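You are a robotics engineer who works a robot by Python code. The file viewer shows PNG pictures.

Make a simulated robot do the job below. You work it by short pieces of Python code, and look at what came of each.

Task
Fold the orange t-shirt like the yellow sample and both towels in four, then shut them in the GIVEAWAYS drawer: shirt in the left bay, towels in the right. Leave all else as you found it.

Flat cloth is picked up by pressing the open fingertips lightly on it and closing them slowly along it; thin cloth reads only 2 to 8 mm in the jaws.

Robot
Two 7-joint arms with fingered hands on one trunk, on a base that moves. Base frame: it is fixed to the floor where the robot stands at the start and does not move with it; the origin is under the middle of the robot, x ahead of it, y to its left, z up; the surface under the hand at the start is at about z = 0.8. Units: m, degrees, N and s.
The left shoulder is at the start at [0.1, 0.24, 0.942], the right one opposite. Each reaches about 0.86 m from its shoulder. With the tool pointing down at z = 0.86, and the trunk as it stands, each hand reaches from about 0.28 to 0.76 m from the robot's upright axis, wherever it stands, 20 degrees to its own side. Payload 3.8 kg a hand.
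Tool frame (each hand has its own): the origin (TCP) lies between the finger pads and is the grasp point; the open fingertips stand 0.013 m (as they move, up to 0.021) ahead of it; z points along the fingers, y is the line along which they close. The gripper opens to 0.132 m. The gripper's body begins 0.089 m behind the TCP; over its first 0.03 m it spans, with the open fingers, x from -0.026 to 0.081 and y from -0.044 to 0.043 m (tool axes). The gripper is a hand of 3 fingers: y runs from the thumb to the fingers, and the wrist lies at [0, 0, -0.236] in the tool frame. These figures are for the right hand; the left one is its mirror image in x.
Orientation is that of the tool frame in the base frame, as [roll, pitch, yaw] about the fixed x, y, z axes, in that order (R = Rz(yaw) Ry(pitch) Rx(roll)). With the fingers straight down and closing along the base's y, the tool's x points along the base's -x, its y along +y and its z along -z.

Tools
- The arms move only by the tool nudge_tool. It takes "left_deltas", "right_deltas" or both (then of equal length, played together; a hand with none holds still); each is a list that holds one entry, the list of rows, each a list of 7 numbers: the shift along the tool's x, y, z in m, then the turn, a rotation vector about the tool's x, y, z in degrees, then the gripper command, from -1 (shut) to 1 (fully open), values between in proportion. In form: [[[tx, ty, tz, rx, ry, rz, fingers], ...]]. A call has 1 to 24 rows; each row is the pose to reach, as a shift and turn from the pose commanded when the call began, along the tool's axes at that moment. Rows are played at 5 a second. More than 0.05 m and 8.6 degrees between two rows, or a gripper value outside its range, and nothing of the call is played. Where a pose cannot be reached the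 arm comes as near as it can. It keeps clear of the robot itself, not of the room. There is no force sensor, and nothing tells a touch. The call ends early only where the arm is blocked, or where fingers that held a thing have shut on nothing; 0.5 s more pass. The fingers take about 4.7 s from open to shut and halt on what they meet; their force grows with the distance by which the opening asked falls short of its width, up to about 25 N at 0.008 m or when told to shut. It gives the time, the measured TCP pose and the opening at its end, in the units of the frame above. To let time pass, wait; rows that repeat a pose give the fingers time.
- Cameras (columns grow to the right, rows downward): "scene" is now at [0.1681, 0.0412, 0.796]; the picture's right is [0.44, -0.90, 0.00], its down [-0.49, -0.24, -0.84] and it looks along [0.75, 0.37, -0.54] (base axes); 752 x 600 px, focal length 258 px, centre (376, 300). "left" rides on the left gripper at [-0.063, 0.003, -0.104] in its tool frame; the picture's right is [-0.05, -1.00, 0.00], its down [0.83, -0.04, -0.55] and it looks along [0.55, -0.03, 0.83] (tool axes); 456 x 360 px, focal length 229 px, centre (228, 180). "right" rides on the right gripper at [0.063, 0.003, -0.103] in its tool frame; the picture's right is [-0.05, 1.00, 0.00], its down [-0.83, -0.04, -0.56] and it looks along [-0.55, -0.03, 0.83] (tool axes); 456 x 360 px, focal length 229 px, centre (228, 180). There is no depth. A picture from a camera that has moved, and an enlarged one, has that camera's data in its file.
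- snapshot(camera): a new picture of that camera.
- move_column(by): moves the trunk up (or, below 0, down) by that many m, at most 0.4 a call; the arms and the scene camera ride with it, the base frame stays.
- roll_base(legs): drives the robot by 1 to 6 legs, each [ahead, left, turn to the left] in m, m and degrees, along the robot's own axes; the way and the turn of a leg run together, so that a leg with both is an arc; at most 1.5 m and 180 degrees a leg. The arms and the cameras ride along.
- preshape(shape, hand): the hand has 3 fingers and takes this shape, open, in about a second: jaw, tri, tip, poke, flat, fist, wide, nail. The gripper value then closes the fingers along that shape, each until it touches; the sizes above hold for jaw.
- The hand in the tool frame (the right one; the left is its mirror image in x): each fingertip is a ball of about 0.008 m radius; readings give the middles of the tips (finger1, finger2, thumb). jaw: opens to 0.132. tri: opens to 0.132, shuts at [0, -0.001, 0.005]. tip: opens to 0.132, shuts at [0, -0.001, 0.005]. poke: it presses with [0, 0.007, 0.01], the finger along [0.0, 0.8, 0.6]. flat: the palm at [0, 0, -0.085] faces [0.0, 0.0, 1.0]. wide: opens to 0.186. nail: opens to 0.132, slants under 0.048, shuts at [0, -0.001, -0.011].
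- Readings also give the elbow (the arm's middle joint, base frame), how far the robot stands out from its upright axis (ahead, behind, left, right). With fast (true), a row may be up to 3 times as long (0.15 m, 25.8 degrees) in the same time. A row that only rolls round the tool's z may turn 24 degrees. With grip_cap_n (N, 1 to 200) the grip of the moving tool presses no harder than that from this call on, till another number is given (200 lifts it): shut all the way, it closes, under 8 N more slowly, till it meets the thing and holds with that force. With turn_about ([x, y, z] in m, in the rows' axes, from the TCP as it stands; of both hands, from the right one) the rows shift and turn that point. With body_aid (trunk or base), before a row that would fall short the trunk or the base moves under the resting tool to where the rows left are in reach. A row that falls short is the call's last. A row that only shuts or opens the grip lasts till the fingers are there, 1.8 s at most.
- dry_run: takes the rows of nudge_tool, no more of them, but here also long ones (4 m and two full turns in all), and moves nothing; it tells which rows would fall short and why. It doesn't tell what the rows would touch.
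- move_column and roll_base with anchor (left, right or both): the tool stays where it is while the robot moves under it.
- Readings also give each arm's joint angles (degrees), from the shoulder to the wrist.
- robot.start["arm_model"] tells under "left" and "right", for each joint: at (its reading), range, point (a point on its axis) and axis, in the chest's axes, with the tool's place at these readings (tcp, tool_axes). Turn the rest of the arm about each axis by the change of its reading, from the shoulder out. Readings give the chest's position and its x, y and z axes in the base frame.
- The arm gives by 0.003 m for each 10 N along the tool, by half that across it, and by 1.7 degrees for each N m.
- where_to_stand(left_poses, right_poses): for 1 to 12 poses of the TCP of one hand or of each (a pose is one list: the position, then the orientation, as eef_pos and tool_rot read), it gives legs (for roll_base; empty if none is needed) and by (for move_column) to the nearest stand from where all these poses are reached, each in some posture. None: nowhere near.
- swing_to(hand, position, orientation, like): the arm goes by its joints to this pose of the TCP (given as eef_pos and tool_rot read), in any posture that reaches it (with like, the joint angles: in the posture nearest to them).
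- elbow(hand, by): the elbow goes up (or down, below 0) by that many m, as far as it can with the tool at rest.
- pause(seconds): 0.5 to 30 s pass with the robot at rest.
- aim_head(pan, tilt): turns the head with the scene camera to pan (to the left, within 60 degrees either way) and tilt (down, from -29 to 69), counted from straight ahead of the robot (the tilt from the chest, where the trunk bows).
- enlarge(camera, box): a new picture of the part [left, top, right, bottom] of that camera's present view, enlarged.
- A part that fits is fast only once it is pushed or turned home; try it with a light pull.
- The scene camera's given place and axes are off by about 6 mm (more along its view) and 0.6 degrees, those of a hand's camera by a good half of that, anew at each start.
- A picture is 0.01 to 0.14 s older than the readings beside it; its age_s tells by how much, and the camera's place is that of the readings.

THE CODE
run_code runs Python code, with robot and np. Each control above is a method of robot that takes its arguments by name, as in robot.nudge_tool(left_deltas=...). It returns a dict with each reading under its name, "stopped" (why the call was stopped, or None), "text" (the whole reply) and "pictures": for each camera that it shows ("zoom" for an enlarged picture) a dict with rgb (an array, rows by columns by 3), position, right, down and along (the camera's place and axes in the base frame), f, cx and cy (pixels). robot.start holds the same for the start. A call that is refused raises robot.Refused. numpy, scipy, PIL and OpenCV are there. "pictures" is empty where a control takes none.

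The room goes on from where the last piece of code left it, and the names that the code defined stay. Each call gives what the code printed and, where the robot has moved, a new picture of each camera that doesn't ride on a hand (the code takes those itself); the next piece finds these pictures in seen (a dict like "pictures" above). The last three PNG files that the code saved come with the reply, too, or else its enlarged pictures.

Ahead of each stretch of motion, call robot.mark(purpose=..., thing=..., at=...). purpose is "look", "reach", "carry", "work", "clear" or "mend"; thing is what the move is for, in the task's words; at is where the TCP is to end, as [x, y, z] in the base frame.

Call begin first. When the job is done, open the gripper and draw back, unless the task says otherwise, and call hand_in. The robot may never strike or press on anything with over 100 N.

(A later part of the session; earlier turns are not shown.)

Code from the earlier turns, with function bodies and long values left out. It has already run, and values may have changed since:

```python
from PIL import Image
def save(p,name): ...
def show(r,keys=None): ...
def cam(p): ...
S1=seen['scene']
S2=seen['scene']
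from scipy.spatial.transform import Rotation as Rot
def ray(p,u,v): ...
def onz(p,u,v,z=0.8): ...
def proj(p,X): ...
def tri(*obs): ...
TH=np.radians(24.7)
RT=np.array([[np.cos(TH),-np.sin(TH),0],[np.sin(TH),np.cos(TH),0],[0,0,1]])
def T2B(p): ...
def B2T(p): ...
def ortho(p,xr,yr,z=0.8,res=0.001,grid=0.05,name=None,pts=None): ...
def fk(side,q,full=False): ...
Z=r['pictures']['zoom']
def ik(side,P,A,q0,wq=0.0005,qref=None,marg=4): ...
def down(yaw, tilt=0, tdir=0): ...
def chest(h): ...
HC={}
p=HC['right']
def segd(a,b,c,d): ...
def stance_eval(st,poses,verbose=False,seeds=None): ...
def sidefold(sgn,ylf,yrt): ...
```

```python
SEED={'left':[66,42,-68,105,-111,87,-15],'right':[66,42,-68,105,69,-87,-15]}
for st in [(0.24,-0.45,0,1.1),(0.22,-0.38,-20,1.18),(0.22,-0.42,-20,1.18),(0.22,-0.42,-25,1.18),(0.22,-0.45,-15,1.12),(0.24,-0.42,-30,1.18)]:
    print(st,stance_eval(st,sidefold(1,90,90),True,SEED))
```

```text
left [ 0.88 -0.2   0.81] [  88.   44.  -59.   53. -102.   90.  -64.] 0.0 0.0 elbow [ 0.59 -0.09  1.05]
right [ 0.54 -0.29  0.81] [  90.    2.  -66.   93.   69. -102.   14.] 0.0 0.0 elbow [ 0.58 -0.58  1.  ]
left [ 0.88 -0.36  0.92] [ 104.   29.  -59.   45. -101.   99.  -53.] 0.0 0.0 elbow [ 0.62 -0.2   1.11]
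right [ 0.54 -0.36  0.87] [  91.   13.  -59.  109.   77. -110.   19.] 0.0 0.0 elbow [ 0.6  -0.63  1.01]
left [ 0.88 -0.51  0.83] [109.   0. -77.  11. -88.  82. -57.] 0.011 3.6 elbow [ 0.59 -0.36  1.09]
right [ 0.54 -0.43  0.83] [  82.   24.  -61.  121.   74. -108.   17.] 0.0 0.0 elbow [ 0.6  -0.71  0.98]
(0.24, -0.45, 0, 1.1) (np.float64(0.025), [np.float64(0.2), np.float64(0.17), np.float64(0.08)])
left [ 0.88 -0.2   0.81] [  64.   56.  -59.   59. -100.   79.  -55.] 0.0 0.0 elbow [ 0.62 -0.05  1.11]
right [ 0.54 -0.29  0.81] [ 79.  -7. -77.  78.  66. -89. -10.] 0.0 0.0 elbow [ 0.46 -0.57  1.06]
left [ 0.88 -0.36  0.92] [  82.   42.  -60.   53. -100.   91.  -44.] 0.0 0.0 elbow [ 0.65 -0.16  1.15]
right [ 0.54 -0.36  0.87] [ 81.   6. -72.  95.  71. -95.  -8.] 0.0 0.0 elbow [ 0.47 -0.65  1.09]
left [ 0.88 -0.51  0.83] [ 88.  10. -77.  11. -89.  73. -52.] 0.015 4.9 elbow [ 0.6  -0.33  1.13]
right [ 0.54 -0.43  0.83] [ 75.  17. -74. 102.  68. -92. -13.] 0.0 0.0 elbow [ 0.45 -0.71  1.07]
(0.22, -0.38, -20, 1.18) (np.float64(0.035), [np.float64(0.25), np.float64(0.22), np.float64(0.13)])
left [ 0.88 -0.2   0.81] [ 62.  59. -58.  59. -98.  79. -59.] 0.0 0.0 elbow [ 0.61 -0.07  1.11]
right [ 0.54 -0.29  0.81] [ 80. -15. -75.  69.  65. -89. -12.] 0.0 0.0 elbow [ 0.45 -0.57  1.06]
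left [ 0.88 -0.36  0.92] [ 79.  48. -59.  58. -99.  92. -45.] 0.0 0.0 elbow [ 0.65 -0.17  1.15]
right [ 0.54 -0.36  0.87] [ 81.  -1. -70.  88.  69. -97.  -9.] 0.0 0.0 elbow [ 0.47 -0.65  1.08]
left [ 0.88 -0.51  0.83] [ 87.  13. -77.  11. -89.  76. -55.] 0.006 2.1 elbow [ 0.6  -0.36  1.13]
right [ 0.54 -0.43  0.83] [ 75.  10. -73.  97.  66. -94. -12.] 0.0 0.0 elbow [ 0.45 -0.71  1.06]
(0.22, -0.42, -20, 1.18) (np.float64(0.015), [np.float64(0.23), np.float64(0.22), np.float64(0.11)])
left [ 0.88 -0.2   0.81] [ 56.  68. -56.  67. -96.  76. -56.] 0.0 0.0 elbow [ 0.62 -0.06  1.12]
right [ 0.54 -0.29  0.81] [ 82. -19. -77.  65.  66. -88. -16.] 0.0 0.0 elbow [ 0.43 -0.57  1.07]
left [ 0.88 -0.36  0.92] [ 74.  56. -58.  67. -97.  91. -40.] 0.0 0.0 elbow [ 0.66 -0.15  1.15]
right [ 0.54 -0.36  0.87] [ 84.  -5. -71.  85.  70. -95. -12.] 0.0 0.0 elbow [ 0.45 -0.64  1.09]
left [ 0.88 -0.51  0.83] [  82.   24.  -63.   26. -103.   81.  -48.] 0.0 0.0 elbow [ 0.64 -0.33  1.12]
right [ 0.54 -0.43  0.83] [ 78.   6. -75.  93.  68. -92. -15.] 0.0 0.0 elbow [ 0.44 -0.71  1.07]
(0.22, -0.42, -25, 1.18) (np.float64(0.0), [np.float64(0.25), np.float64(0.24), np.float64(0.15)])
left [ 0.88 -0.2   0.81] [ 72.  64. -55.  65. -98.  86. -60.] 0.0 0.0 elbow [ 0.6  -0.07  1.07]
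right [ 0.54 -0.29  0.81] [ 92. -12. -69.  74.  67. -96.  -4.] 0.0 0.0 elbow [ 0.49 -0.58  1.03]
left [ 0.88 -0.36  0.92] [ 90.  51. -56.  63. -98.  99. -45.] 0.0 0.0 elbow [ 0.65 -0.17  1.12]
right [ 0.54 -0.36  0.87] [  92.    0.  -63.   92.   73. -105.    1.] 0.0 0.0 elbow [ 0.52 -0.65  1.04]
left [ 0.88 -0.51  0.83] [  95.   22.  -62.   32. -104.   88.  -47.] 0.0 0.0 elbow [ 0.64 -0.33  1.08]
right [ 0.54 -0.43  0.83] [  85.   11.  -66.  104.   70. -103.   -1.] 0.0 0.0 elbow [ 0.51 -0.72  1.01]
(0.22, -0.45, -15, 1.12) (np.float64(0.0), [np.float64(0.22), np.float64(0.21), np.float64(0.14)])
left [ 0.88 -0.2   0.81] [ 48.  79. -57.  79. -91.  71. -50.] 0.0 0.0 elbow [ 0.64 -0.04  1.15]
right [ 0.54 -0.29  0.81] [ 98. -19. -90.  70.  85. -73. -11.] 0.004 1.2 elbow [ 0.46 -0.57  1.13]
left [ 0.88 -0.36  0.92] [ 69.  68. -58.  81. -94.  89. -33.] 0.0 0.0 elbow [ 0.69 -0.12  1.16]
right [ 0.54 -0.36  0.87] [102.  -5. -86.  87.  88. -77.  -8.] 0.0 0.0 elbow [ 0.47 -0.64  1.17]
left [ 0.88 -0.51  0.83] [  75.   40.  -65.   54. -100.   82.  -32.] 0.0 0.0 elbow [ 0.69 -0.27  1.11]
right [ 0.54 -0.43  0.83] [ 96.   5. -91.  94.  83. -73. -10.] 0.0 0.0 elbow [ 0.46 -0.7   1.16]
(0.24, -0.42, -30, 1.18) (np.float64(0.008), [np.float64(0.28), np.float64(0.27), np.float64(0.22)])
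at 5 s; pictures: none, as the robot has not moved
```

```python
ST={}
def upd(r):
    for k,v in r.items():
        if k not in('pictures','text'): ST[k]=v
    return r
upd(robot.start)
def base_T():
    x,y,h=ST['robot x, y, heading']; p=B2T([x,y,0]); return np.array([p[0],p[1],h-np.degrees(TH)])
def leg_to(x,y,hd,frm=None):
    b=base_T() if frm is None else np.array(frm,float); a=np.radians(b[2]); d=np.array([x-b[0],y-b[1]])
    return [float(d@[np.cos(a),np.sin(a)]),float(d@[-np.sin(a),np.cos(a)]),float(hd-b[2])]
def pose(side):
    return B2T(ST[side+'_eef_pos']), RT.T@Rot.from_euler('xyz',ST[side+'_tool_rot'],degrees=True).as_matrix()
def mark(purpose,thing,atT): robot.mark(purpose=purpose,thing=thing,at=[round(float(v),3) for v in T2B(atT)])
def status():
    print('t',ST['t'],'stopped',ST['stopped'],'base',np.round(base_T(),3),'chest z',ST['chest position'][2])
    for s_ in('left','right'):
        P,A=pose(s_); print(' ',s_,np.round(P,4),'y',np.round(A[:,1],2),'z',np.round(A[:,2],2),'open',ST[s_+'_opening'],'q',ST[s_+'_joint angles'])
mark('reach','orange t-shirt',[0.66,-0.27,1.04])
r=upd(robot.roll_base(legs=[leg_to(0.235,-0.40,-24.8)])); status()
r=upd(robot.aim_head(pan=12,tilt=45))
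```

```text
t 8.0 stopped None base [  0.23   -0.399 -24.5  ] chest z 1.1828
  left [ 0.6524 -0.2613  1.042 ] y [0.41 0.91 0.  ] z [-0.  0. -1.] open 0.1318 q [-16.7, 141.0, 23.5, 122.3, -51.0, 59.9, -51.9]
  right [ 0.7072 -0.559   1.1001] y [ 0.42  0.91 -0.  ] z [-0. -0. -1.] open 0.1318 q [103.4, 17.6, -54.2, 57.8, 85.0, -109.0, -28.1]
at 9 s; pictures: scene
```

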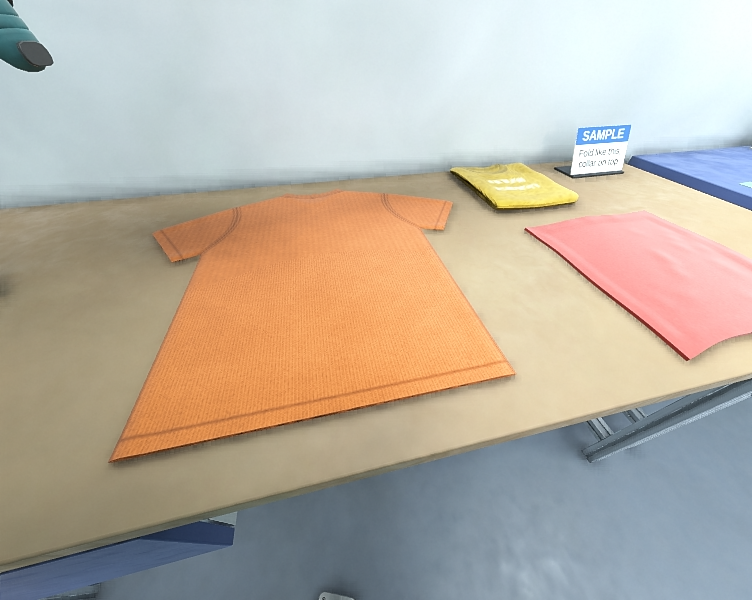

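```python
S3=seen['scene']; print(cam(S3))
ortho(S3,(0.4,1.15),(-1.2,-0.1),z=0.803,name='o1.png')
Z3=robot.enlarge(camera='scene',box=[440,140,590,230])['pictures']['zoom']; save(Z3,'z1.png')
def snap(c,name=None,sc=2):
    p=robot.snapshot(camera=c)['pictures'][c]
    if name: Image.fromarray(p['rgb']).resize((p['rgb'].shape[1]*sc,p['rgb'].shape[0]*sc),Image.LANCZOS).save(name)
    return p
R3=snap('right','right.png')
```

```text
{'position': array([ 0.567 , -0.2446,  1.0402]), 'right': array([ 0.2137, -0.9769,  0.    ]), 'down': array([-0.6898, -0.1509, -0.7082]), 'along': array([ 0.6918,  0.1513, -0.7061]), 'f': np.float64(257.9), 'cx': np.float64(376.0), 'cy': np.float64(300.0), 'age_s': np.float64(0.02)}
at 9 s; pictures: o1.png, z1.png, right.png
```

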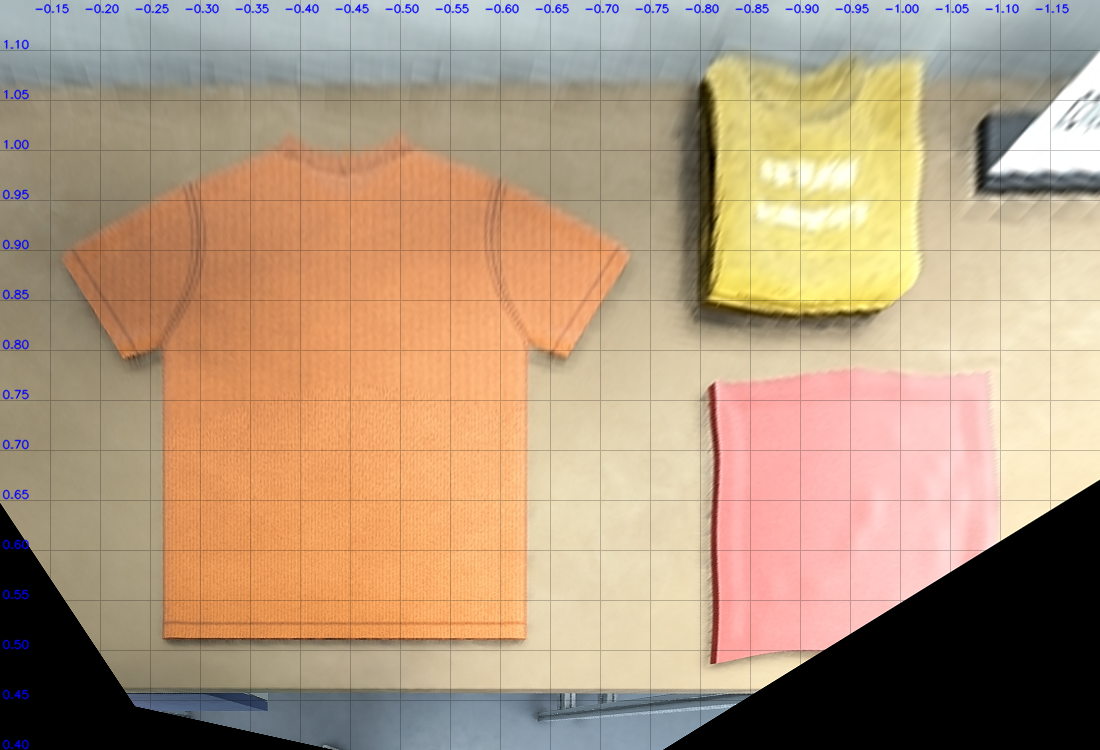

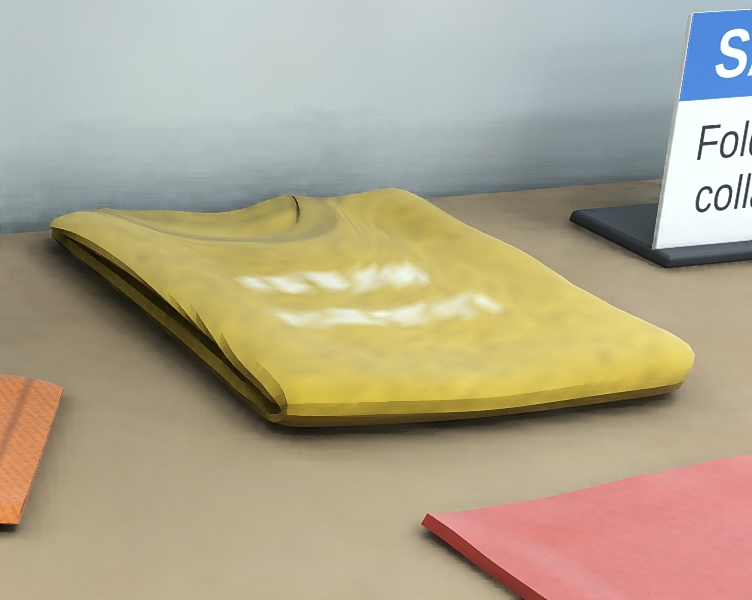

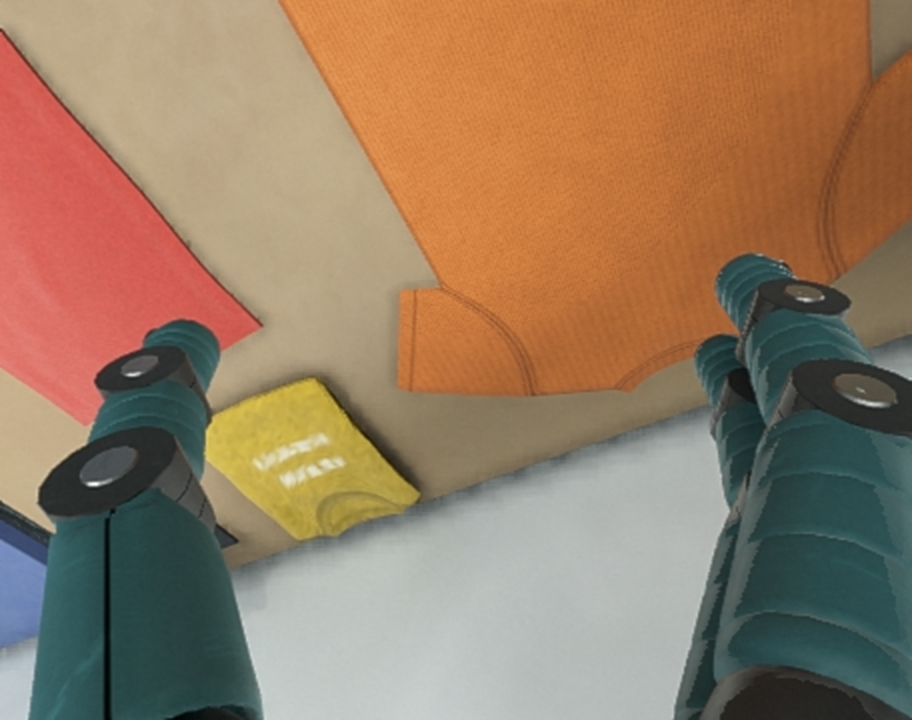

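```python
for n,o in [('near-left',[(Z3,280,412),(Z,385,383),(R3,316/2,379/2)]),('far-left',[(Z3,52,228),(Z,55,290),(R3,420/2,495/2)]),('far-right',[(Z3,395,189),(Z,355,224),(R3,300/2,540/2)]),('near-right',[(Z3,692,358),(Z,680,307)]),('collar',[(Z3,294,197),(Z,263,243)])]:
    X,e=tri(*o); print(n,np.round(B2T(X),3),e)
for n,o in [('Rcuff lo',[(S3,444,230),(R3,400/2,291/2)]),('Rcuff hi',[(S3,453.5,202),(R3,399/2,388/2)]),('pink far-left',[(S3,526,228),(R3,262/2,325/2)])]:
    X,e=tri(*o); print(n,np.round(B2T(X),3),e)
ortho(R3,(0.55,1.15),(-1.1,-0.2),z=0.818,name='o1.png')
L3=snap('left','left.png')
ortho(L3,(0.4,0.9),(-0.7,-0.1),z=0.803,name='o2.png');
```

```text
near-left [ 0.835 -0.791  0.813] [array([1.5, 0.1]), array([ 5. , -1.1]), array([1.3, 0.1])]
far-left [ 1.042 -0.787  0.813] [array([-1. ,  1.3]), array([ 5. , -0.3]), array([0.8, 0.3])]
far-right [ 1.037 -0.972  0.82 ] [array([-1.2,  2. ]), array([ 2.8, -1.9]), array([0.4, 0.1])]
near-right [ 0.854 -0.997  0.808] [array([-0.3, -0.2]), array([0.3, 0.2])]
collar [ 1.074 -0.942  0.808] [array([0.1, 0.4]), array([-0.2, -0.3])]
Rcuff lo [ 0.792 -0.666  0.803] [array([-0.2,  0. ]), array([-0.1,  0. ])]
Rcuff hi [ 0.887 -0.726  0.807] [array([-0.4,  0. ]), array([-0.3,  0. ])]
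pink far-left [ 0.758 -0.804  0.81 ] [array([-0.6,  0.1]), array([-0.5,  0. ])]
at 9 s; pictures: o1.png, left.png, o2.png
```

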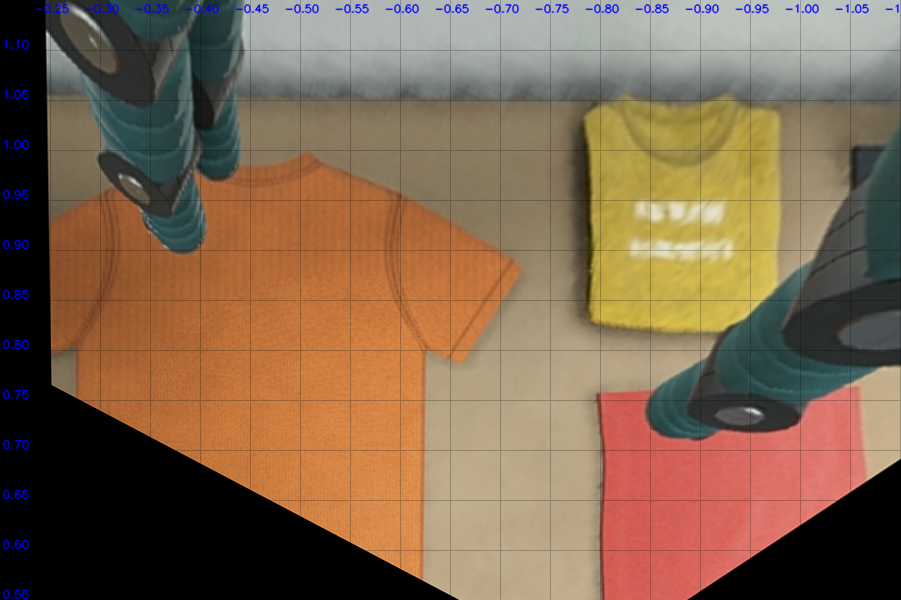

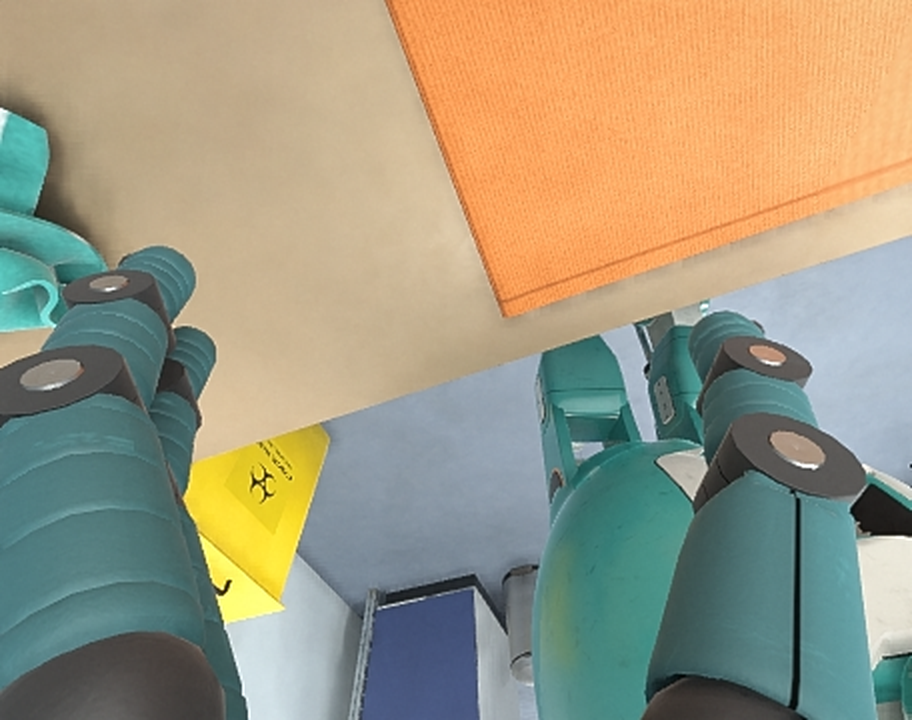

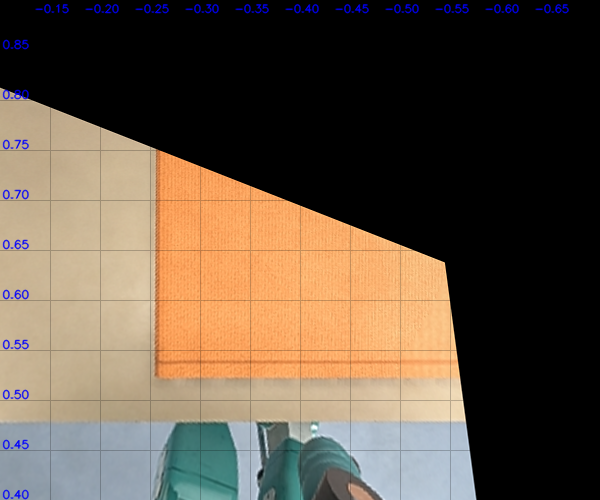

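```python
from scipy.spatial.transform import Slerp
from scipy.interpolate import CubicSpline
CMD={}; GR={'left':0.132,'right':0.132}
def sync(sides=('left','right')):
    for s_ in sides: CMD[s_]=pose(s_)
sync()
def g2c(o): return float(np.clip(o/0.066-1,-1,1))
def rows_of(side,seq):
    P0,A0=CMD[side]
    return [[*map(float,A0.T@(np.array(P)-P0)),*map(float,Rot.from_matrix(A0.T@A).as_rotvec(degrees=True)),g2c(o)] for P,A,o in seq]
def play(left=None,right=None,dry=False,**kw):
    seqs={k:v for k,v in(('left',left),('right',right)) if v}
    n=max(len(v) for v in seqs.values())
    for k in seqs: seqs[k]=list(seqs[k])+[seqs[k][-1]]*(n-len(seqs[k]))
    if dry:
        idx=np.unique(np.linspace(0,n-1,min(n,24)).round().astype(int))
        r=robot.dry_run(**{k+'_deltas':[rows_of(k,[v[i] for i in idx])] for k,v in seqs.items()}); print(r['text']); return r
    nch=int(np.ceil(n/24)); sz=int(np.ceil(n/nch))
    for i in range(0,n,sz):
        r=upd(robot.nudge_tool(**{k+'_deltas':[rows_of(k,v[i:i+sz])] for k,v in seqs.items()},**kw))
        for k,v in seqs.items():
            P,A,o=v[i:i+sz][-1]; CMD[k]=(np.array(P,float),A); GR[k]=o
        if r['stopped']:
            print('STOPPED',r['stopped']); sync(tuple(seqs)); break
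    return r
def ease(t): return 0.35*t+0.65*(t*t*(3-2*t))
def path(side,pts,A=None,o=None,n=10,start=None,ez=True,o_early=True):
    # smooth curve through pts from the commanded pose
    P0,A0,o0=(*CMD[side],GR[side]) if start is None else start
    Q=np.vstack([P0]+[np.array(p,float) for p in pts])
    s=np.r_[0,np.cumsum(np.linalg.norm(np.diff(Q,axis=0),axis=1)+1e-6)]; s/=s[-1]
    from scipy.interpolate import PchipInterpolator
    f=PchipInterpolator(s,Q) if len(Q)>2 else (lambda t:Q[0]+(Q[1]-Q[0])*t)
    A=A0 if A is None else A; o=o0 if o is None else o
    sl=Slerp([0,1],Rot.from_matrix([A0,A])); out=[]
    for i in range(1,n+1):
        t=min(1.,ease(i/n) if ez else i/n)
        out.append((np.array(f(t)),sl(t).as_matrix(),o if o_early else o0+(o-o0)*i/n))
    return out
Ls=path('left',[[0.80,-0.2,0.96],[0.872,-0.189,0.85]],down(90),0.042,18)
Rs=path('right',[[0.60,-0.38,0.97],[0.54,-0.28,0.85]],down(90),0.038,18)
play(Ls,Rs,dry=True);
```

```text
left hand would fall short: row 14, 15, 16, 17, 18 (row 14: joint 1, 2 at its end (1 is at the shoulder); short by 0.018 m and 1.0 degrees; another posture of the arm reaches the last pose; with body_aid the robot looks for a place from which the rows are in reach)
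left fingertips at the last pose, as now bent (base frame): [[0.851, 0.265, 0.845], [0.829, 0.255, 0.845], [0.902, 0.125, 0.846]]
right fingertips at the last pose, as now bent (base frame): [[0.565, 0.034, 0.845], [0.587, 0.044, 0.845], [0.639, -0.096, 0.846]]
at 9 s; pictures: scene
```

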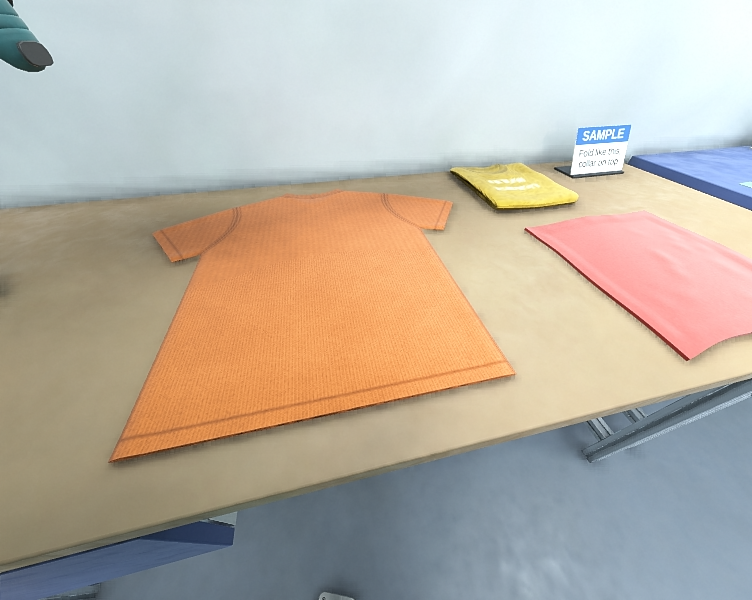

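```python
def eulB(A): return [float(v) for v in Rot.from_matrix(RT@A).as_euler('xyz',degrees=True)]
def swing(side,P,A,like=None):
    kw={} if like is None else {'like':[float(v) for v in like]}
    r=upd(robot.swing_to(hand=side,position=[float(v) for v in T2B(P)],orientation=eulB(A),**kw))
    if r['stopped']: print(r['stopped']); sync((side,))
    else: CMD[side]=(np.array(P,float),A)
    return r
def chestT():
    return B2T(ST['chest position']), RT.T@np.array(ST['chest axes']).T
def ikT(side,P,A,q0=None):
    c,C=chestT(); return ik(side,C.T@(np.array(P)-c),C.T@A,ST[side+'_joint angles'] if q0 is None else q0)
q,e,a=ikT('left',[0.86,-0.189,0.93],down(90),SEED['left']); print(np.round(q),e,a)
mark('reach','orange t-shirt, left sleeve and hem corner',[0.872,-0.189,0.85])
swing('left',[0.86,-0.189,0.93],down(90),q); status()
Ls=path('left',[[0.872,-0.189,0.85]],down(90),0.042,18)
Rs=path('right',[[0.60,-0.38,0.97],[0.54,-0.28,0.85]],down(90),0.038,18)
r=play(Ls,Rs,dry=True)
if 'short' not in r['text']:
    play(Ls,Rs); status(); print(ST['left_fingertips'],ST['right_fingertips'])
    L=snap('left','left.png');R_=snap('right','right.png')
```

```text
[ 63.  76. -54.  81. -91.  88. -48.] 8.572530897814538e-07 0.0004626049302981055
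t 12.9 stopped None base [  0.23   -0.399 -24.5  ] chest z 1.1834
  left [ 0.8604 -0.1897  0.9296] y [-0.  1. -0.] z [-0. -0. -1.] open 0.1318 q [62.5, 75.6, -53.1, 80.1, -91.6, 88.3, -47.9]
  right [ 0.7081 -0.561   1.0994] y [ 0.42  0.91 -0.  ] z [-0.01  0.   -1.  ] open 0.1318 q [103.2, 17.5, -54.2, 57.7, 84.8, -109.0, -28.2]
every row is in reach
left fingertips at the last pose, as now bent (base frame): [[0.851, 0.265, 0.845], [0.829, 0.255, 0.845], [0.903, 0.125, 0.846]]
right fingertips at the last pose, as now bent (base frame): [[0.565, 0.034, 0.845], [0.587, 0.044, 0.845], [0.639, -0.096, 0.846]]
t 17.3 stopped None base [  0.23   -0.399 -24.5  ] chest z 1.183
  left [ 0.8724 -0.1894  0.8497] y [ 0.  1. -0.] z [-0. -0. -1.] open 0.041 q [58.1, 69.3, -55.6, 72.8, -95.4, 80.7, -51.3]
  right [ 0.5398 -0.2799  0.8502] y [-0.  1.  0.] z [-0.  0. -1.] open 0.0394 q [90.8, -12.0, -79.6, 75.7, 76.8, -85.1, -9.0]
[[-0.0119, 0.0289, 0.0053], [0.0119, 0.0296, 0.0051], [0.0003, -0.0304, 0.0041]] [[0.012, 0.0273, 0.0044], [-0.0122, 0.027, 0.0056], [0.0008, -0.0279, 0.0044]]
at 17 s; pictures: scene, left.png, right.png
```

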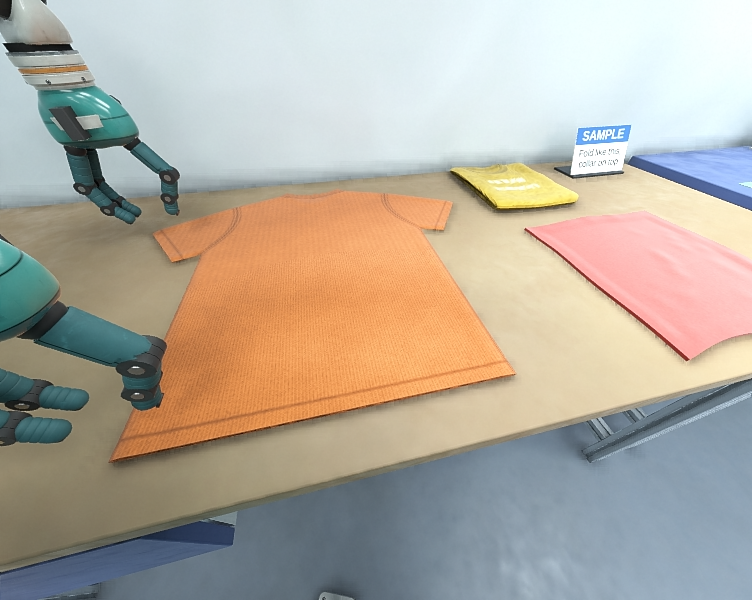

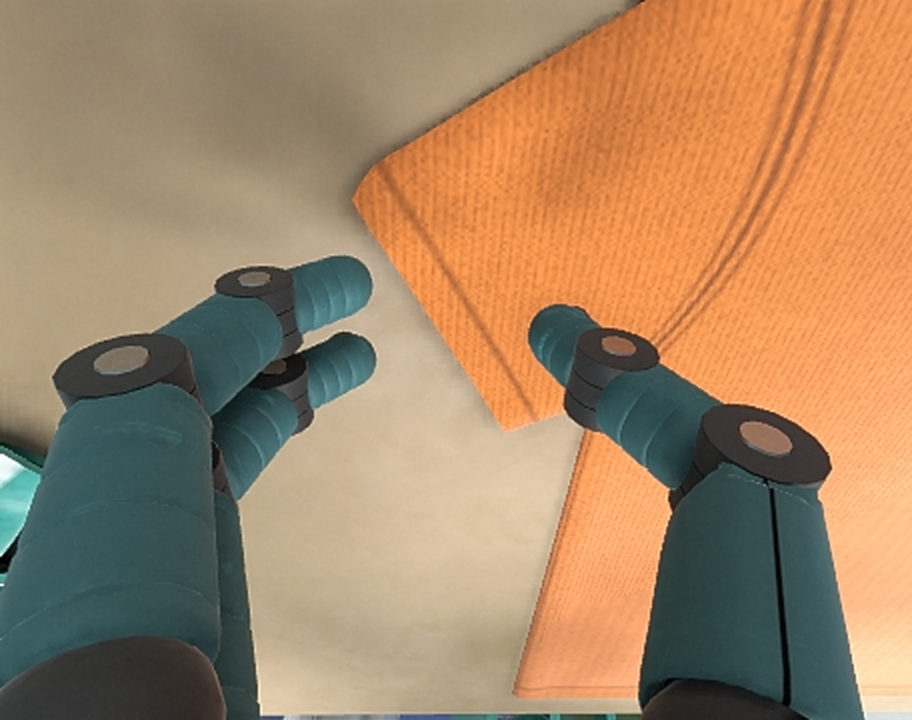

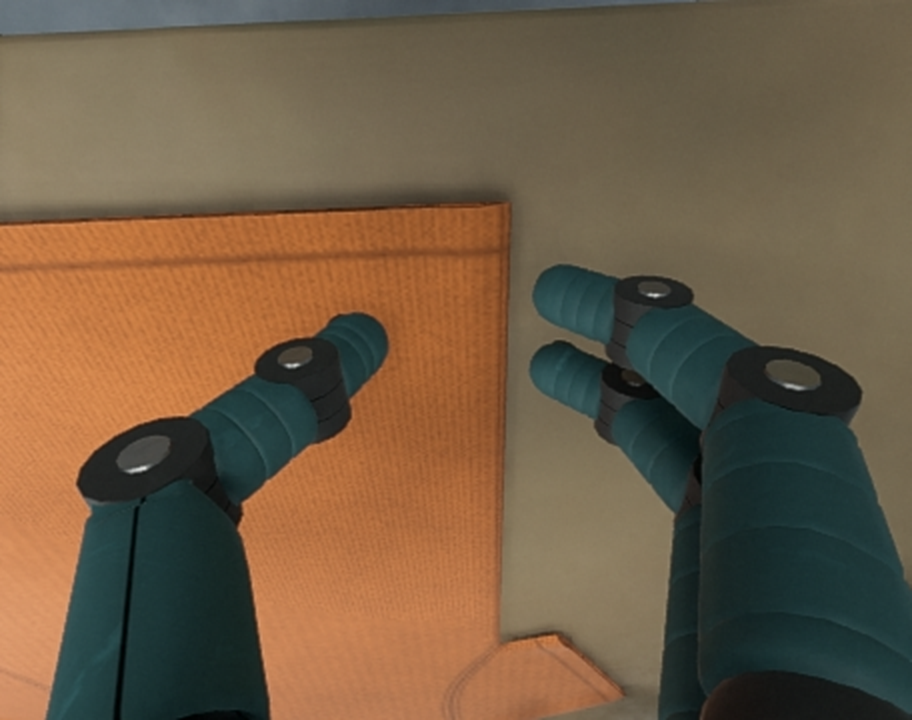

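```python
for n,uv in [('cuff hi',(353,200)),('cuff hi2',(376,162)),('cuff lo',(503,431)),('hem',(514,694))]:
    print('L',n,np.round(B2T(onz(L,uv[0]/2,uv[1]/2,0.803)),4))
for n,uv in [('hem',(511,203)),('armpit',(499,642)),('cuff lo',(556,633)),('cuff hi',(624,694)),('edge',(0,36)),('edge',(700,2))]:
    print('R',n,np.round(B2T(onz(R_,uv[0]/2,uv[1]/2,0.803)),4))
print('hem L cams',B2T(tri((L,514/2,694/2),(L3,505/2,318/2))[0]))
print('hem R+S',B2T(tri((R_,511/2,203/2),(S3,110,461))[0]),tri((R_,511/2,203/2),(S3,110,461))[1])
print('hem R+R',B2T(tri((R_,511/2,203/2),(HC['right'],385/2,247/2))[0]))
print('cuff lo L+S',B2T(tri((L,503/2,431/2),(S3,171,262))[0]))
for s_,p in(('left',L),('right',R_)):
    P,A=pose(s_); print(s_,[np.round(proj(p,T2B(P+A@np.array(t)))*2) for t in ST[s_+'_fingertips']])
```

```text
L cuff hi [ 0.895  -0.1552  0.803 ]
L cuff hi2 [ 0.9068 -0.1631  0.803 ]
L cuff lo [ 0.7982 -0.2136  0.803 ]
L hem [ 0.5242 -0.2511  0.803 ]
R hem [ 0.5179 -0.2616  0.803 ]
R armpit [ 0.8052 -0.2652  0.803 ]
R cuff lo [ 0.7951 -0.228   0.803 ]
R cuff hi [ 0.8915 -0.1694  0.803 ]
R edge [ 0.4671 -0.3989  0.803 ]
R edge [ 0.4694 -0.2135  0.803 ]
hem L cams [ 0.52157982 -0.2535907   0.80143016]
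hem R+S [ 0.51603489 -0.26092761  0.80067032] [array([ 0.7, -4. ]), array([ 1.6, -3.5])]
hem R+R [ 0.51635108 -0.26182316  0.80560801]
cuff lo L+S [ 0.79706748 -0.21613454  0.80018306]
left [array([347., 286.]), array([352., 363.]), array([567., 339.])]
right [array([563., 286.]), array([554., 362.]), array([355., 334.])]
at 17 s; pictures: none, as the robot has not moved
```

```python
def tips(side):
    P,A=pose(side); return np.array([P+A@np.array(t) for t in ST[side+'_fingertips']])
def touch():
    for s_ in('left','right'):
        P,A=pose(s_); print(s_,'cmd',np.round(CMD[s_][0],4),'dev mm',np.round((P-CMD[s_][0])*1000,1),'rot',np.round(Rot.from_matrix(A@CMD[s_][1].T).as_rotvec(degrees=True),1),'open',ST[s_+'_opening'],'tips',ST[s_+'_fingertips'])
play(path('left',[[0.875,-0.182,0.813]],n=6),path('right',[[0.541,-0.279,0.813]],n=6)); touch()
L=snap('left','left.png');R_=snap('right','right.png')
```

```text
left cmd [ 0.875 -0.182  0.813] dev mm [-0.1  0.1  0.7] rot [-0.1  0.2 -0.1] open 0.041 tips [[-0.0119, 0.0289, 0.0053], [0.0119, 0.0296, 0.0051], [0.0003, -0.0304, 0.0041]]
right cmd [ 0.541 -0.279  0.813] dev mm [-0.1  0.4  0.6] rot [0.  0.  0.2] open 0.0394 tips [[0.012, 0.0273, 0.0044], [-0.0122, 0.027, 0.0056], [0.0008, -0.0279, 0.0044]]
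at 19 s; pictures: scene, left.png, right.png
```

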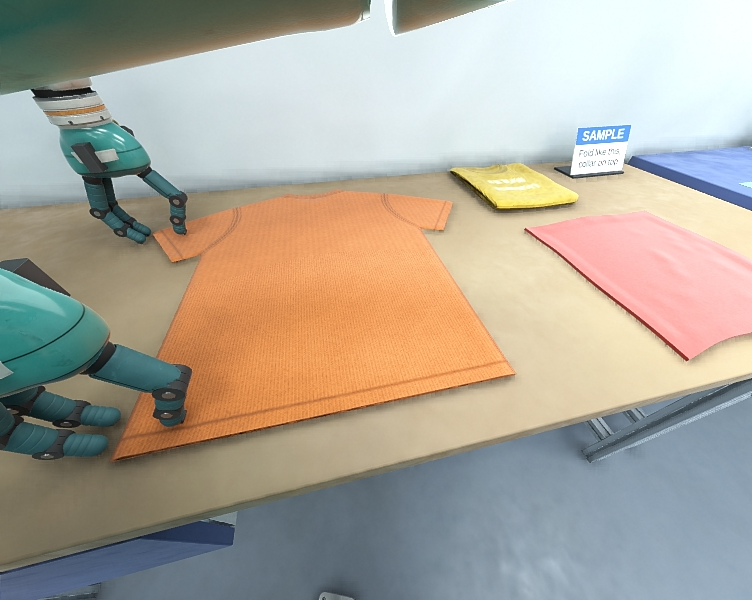

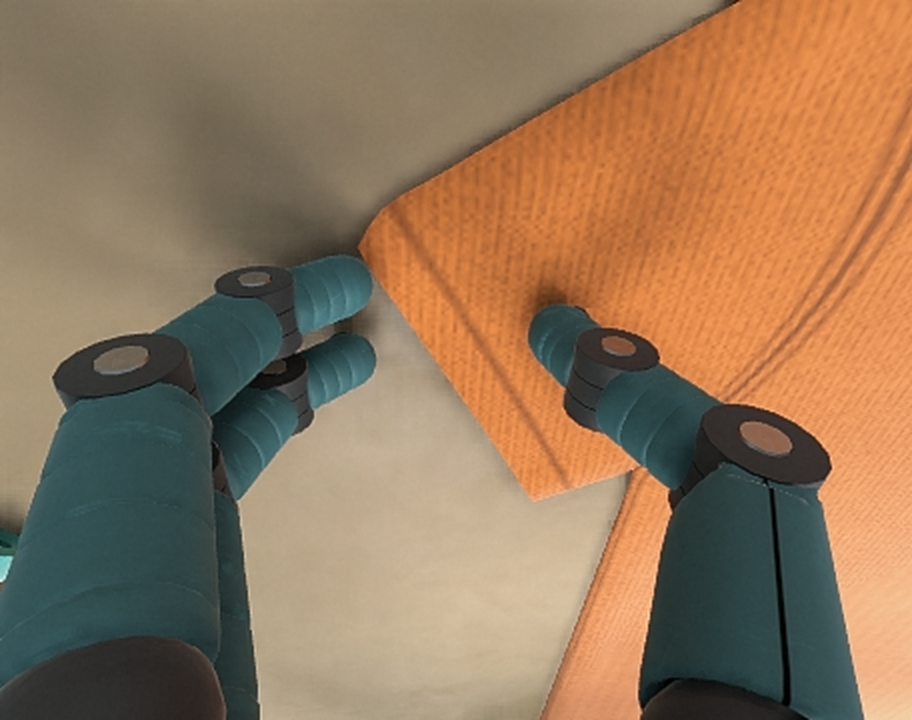

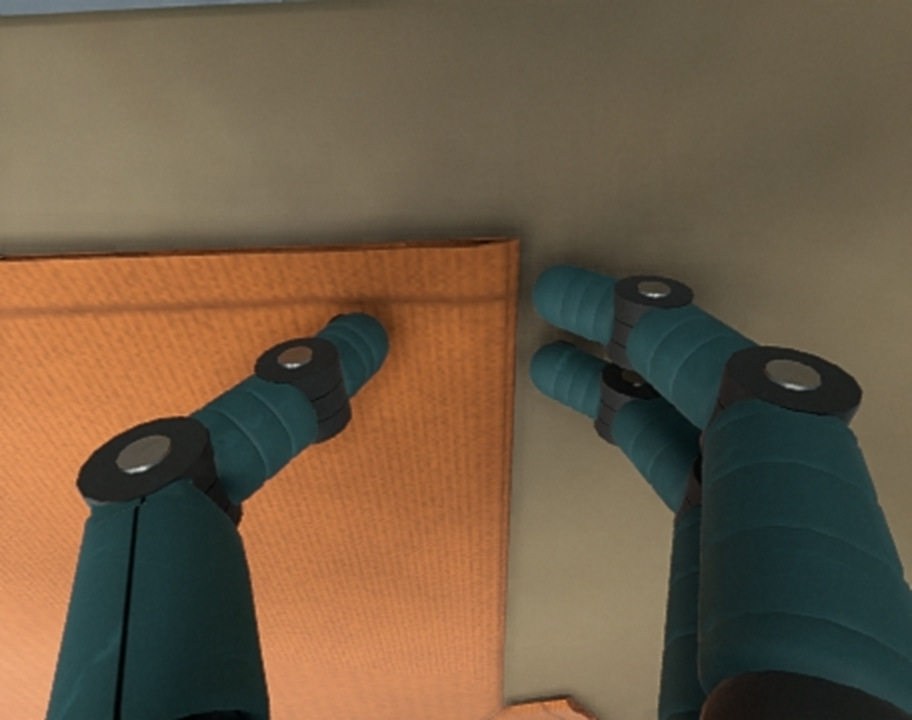

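```python
play(path('left',[[0.875,-0.182,0.810]],n=2),path('right',[[0.541,-0.279,0.810]],n=2)); touch()
```

```text
left cmd [ 0.875 -0.182  0.81 ] dev mm [ 0.2  0.2 -0.3] rot [-0.1  0.3 -0.1] open 0.041 tips [[-0.0119, 0.0289, 0.0053], [0.0119, 0.0296, 0.0051], [0.0003, -0.0304, 0.0041]]
right cmd [ 0.541 -0.279  0.81 ] dev mm [-0.1  0.5  3.4] rot [-0.3 -0.   0.2] open 0.039 tips [[0.012, 0.0273, 0.0044], [-0.0122, 0.027, 0.0056], [0.0008, -0.0279, 0.0044]]
at 20 s; pictures: scene
```

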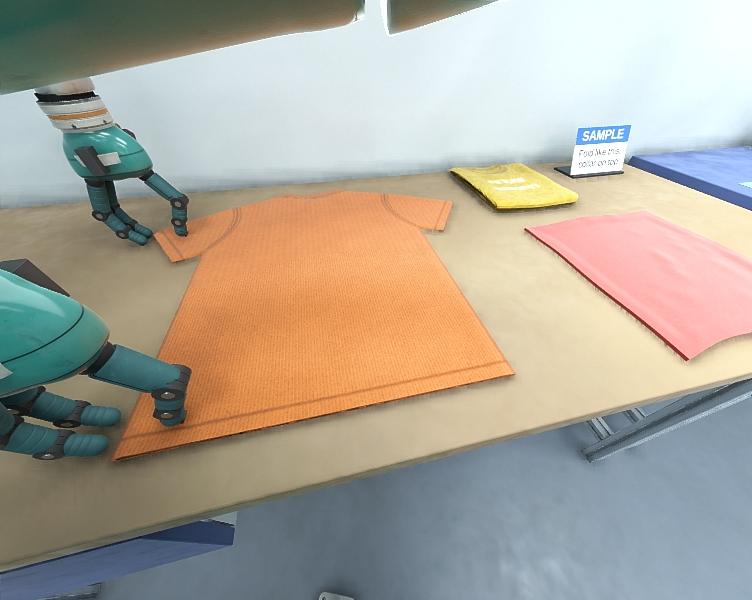

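```python
play(path('left',[[0.875,-0.182,0.8065]],n=2),path('right',[[0.541,-0.279,0.812]],n=2)); touch()
```

```text
left cmd [ 0.875  -0.182   0.8065] dev mm [ 0.1 -0.   2.7] rot [ 0.   0.2 -0.1] open 0.0413 tips [[-0.0119, 0.0289, 0.0053], [0.0119, 0.0296, 0.0051], [0.0003, -0.0304, 0.0041]]
right cmd [ 0.541 -0.279  0.812] dev mm [-0.3  0.   1.6] rot [-0.3 -0.1  0.2] open 0.0382 tips [[0.012, 0.0273, 0.0044], [-0.0122, 0.027, 0.0056], [0.0008, -0.0279, 0.0044]]
at 21 s; pictures: scene
```

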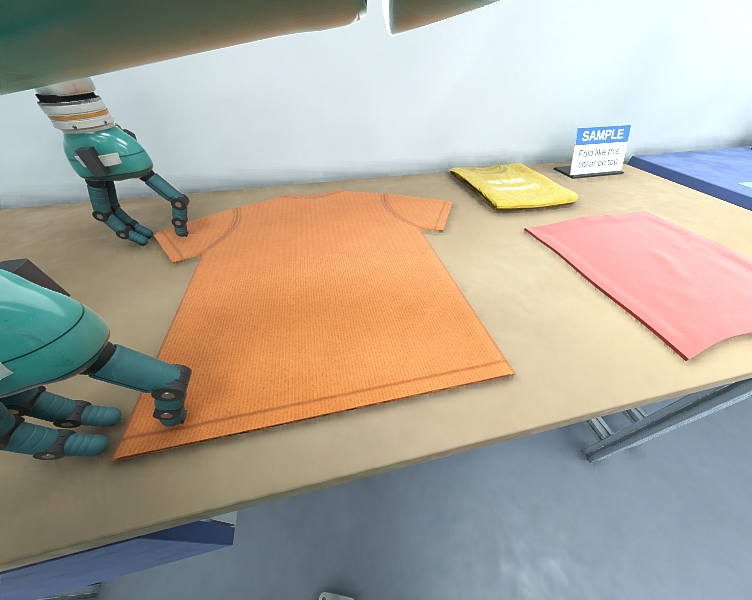

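```python
def closing(side,z=None,keep=-1,n=None,hold=3):
    # keep=-1: the thumb stays put; +1: the fingers stay put; 0: both move
    P,A=CMD[side]; o0=GR[side]; n=n or max(2,int(o0/0.005)); out=[]
    for i in range(1,n+1):
        o=o0*(1-i/n); d=A[:,1]*keep*(o0-max(o,0.004))/2
        Q=P+d
        if z is not None: Q[2]=z+d[2]
        out.append((Q,A,o))
    return out+[out[-1]]*hold
play(closing('left',0.808),closing('right',0.812)); touch()
L=snap('left','left.png');R_=snap('right','right.png')
```

```text
left cmd [ 0.875 -0.201  0.808] dev mm [0.  0.6 0.7] rot [-0.1  0.2 -0.1] open 0.0039 tips [[-0.0119, 0.0071, 0.0037], [0.0122, 0.0057, 0.0027], [0.0006, -0.0039, 0.0008]]
right cmd [ 0.541 -0.296  0.812] dev mm [0.3 0.  1.8] rot [-0.1 -0.1  0.2] open 0.0 tips [[0.0121, 0.005, 0.0053], [-0.0115, 0.0036, 0.0053], [-0.0001, -0.0066, 0.0041]]
at 23 s; pictures: scene, left.png, right.png
```

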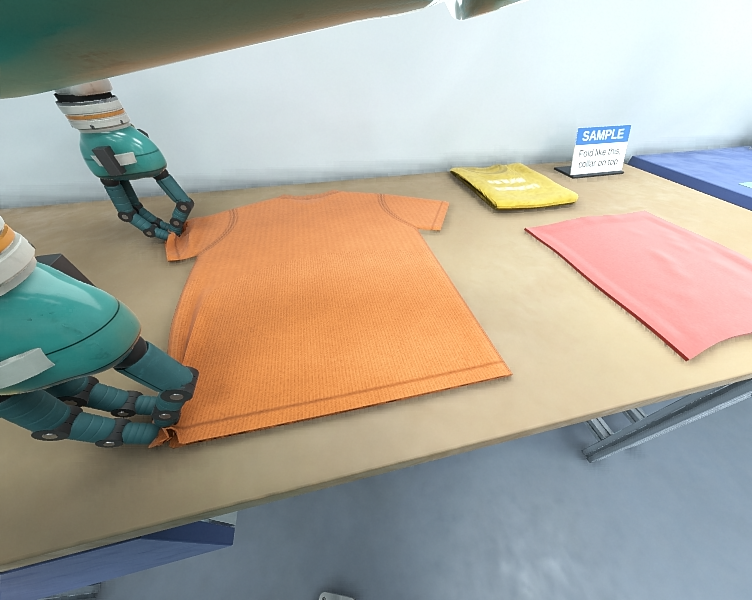

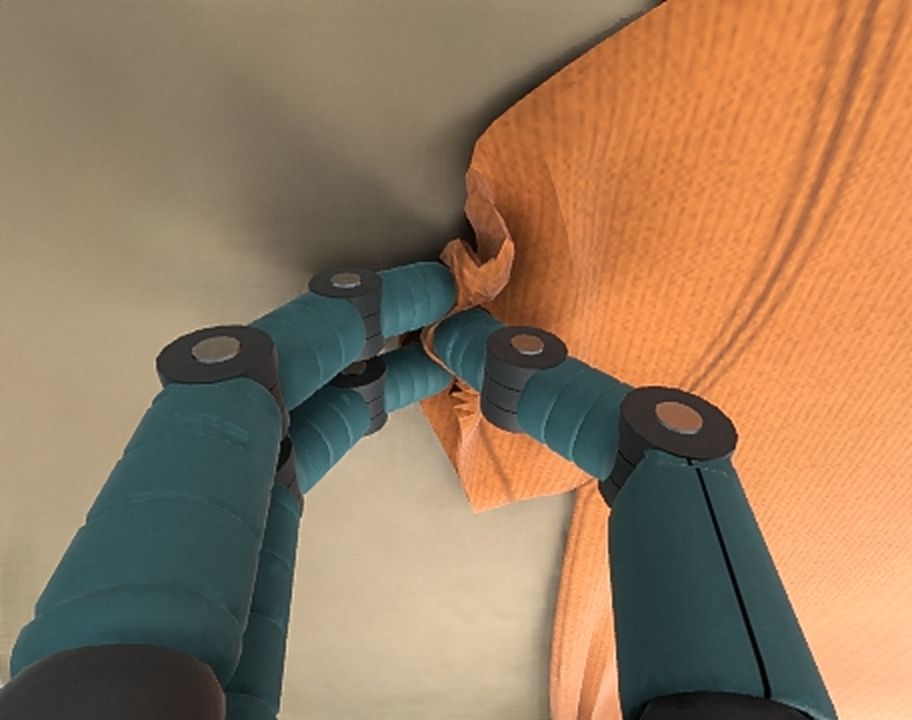

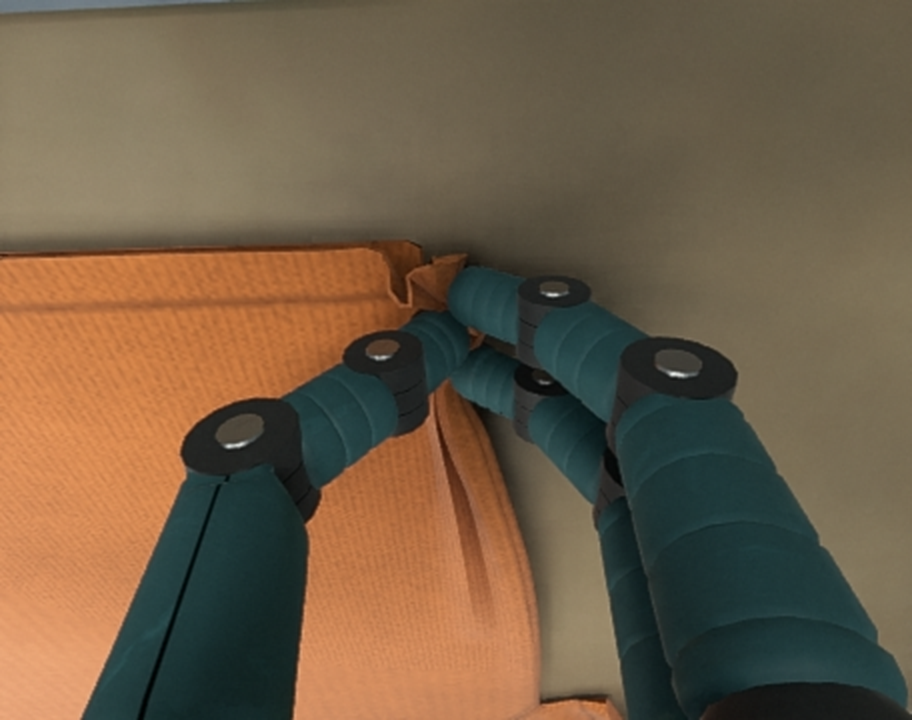

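```python
def arc(side,axis,fold,a0,a1,n,zb,hk=0.9,start=None,d=None,A1=None,drift=(0,0,0)):
    # rotate about the fold line (coordinate 'fold' along table axis 'axis'); d = signed start offset
    P0,A0=CMD[side]; out=[]; A1=A0 if A1 is None else A1; sl=Slerp([0,1],Rot.from_matrix([A0,A1]))
    for i in range(1,n+1):
        t=ease(i/n); a=np.radians(a0+(a1-a0)*t); P=P0.copy()+np.array(drift)*t
        P[axis]=fold+d*np.cos(a); P[2]=zb+hk*abs(d)*np.sin(a)
        out.append((P,sl(t).as_matrix(),GR[side]))
    return out
mark('work','orange t-shirt: fold the left side in',[0.875,-0.47,0.825])
Ls=arc('left',1,-0.341,0,80,10,0.808,0.88,d=0.14); Rs=arc('right',1,-0.349,0,80,10,0.812,0.95,d=0.053)
r=play(Ls,Rs,dry=True)
if 'short' not in r['text']:
    play(Ls,Rs); touch(); L=snap('left','left.png');R_=snap('right','right.png')
```

```text
every row is in reach
left fingertips at the last pose, as now bent (base frame): [[0.935, 0.089, 0.925], [0.914, 0.078, 0.926], [0.929, 0.074, 0.928]]
right fingertips at the last pose, as now bent (base frame): [[0.62, -0.083, 0.856], [0.642, -0.074, 0.857], [0.636, -0.088, 0.858]]
left cmd [ 0.875  -0.3167  0.9293] dev mm [ 0.2  0.1 -0. ] rot [-0.1  0.2  0. ] open 0.0023 tips [[-0.012, 0.0061, 0.0047], [0.0123, 0.0062, 0.004], [0.0006, -0.0039, 0.0008]]
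right cmd [ 0.541  -0.3398  0.8616] dev mm [0.3 0.4 0.3] rot [0.  0.  0.2] open 0.0 tips [[0.0121, 0.005, 0.0053], [-0.0115, 0.0036, 0.0053], [-0.0001, -0.0066, 0.0041]]
at 26 s; pictures: scene, left.png, right.png
```

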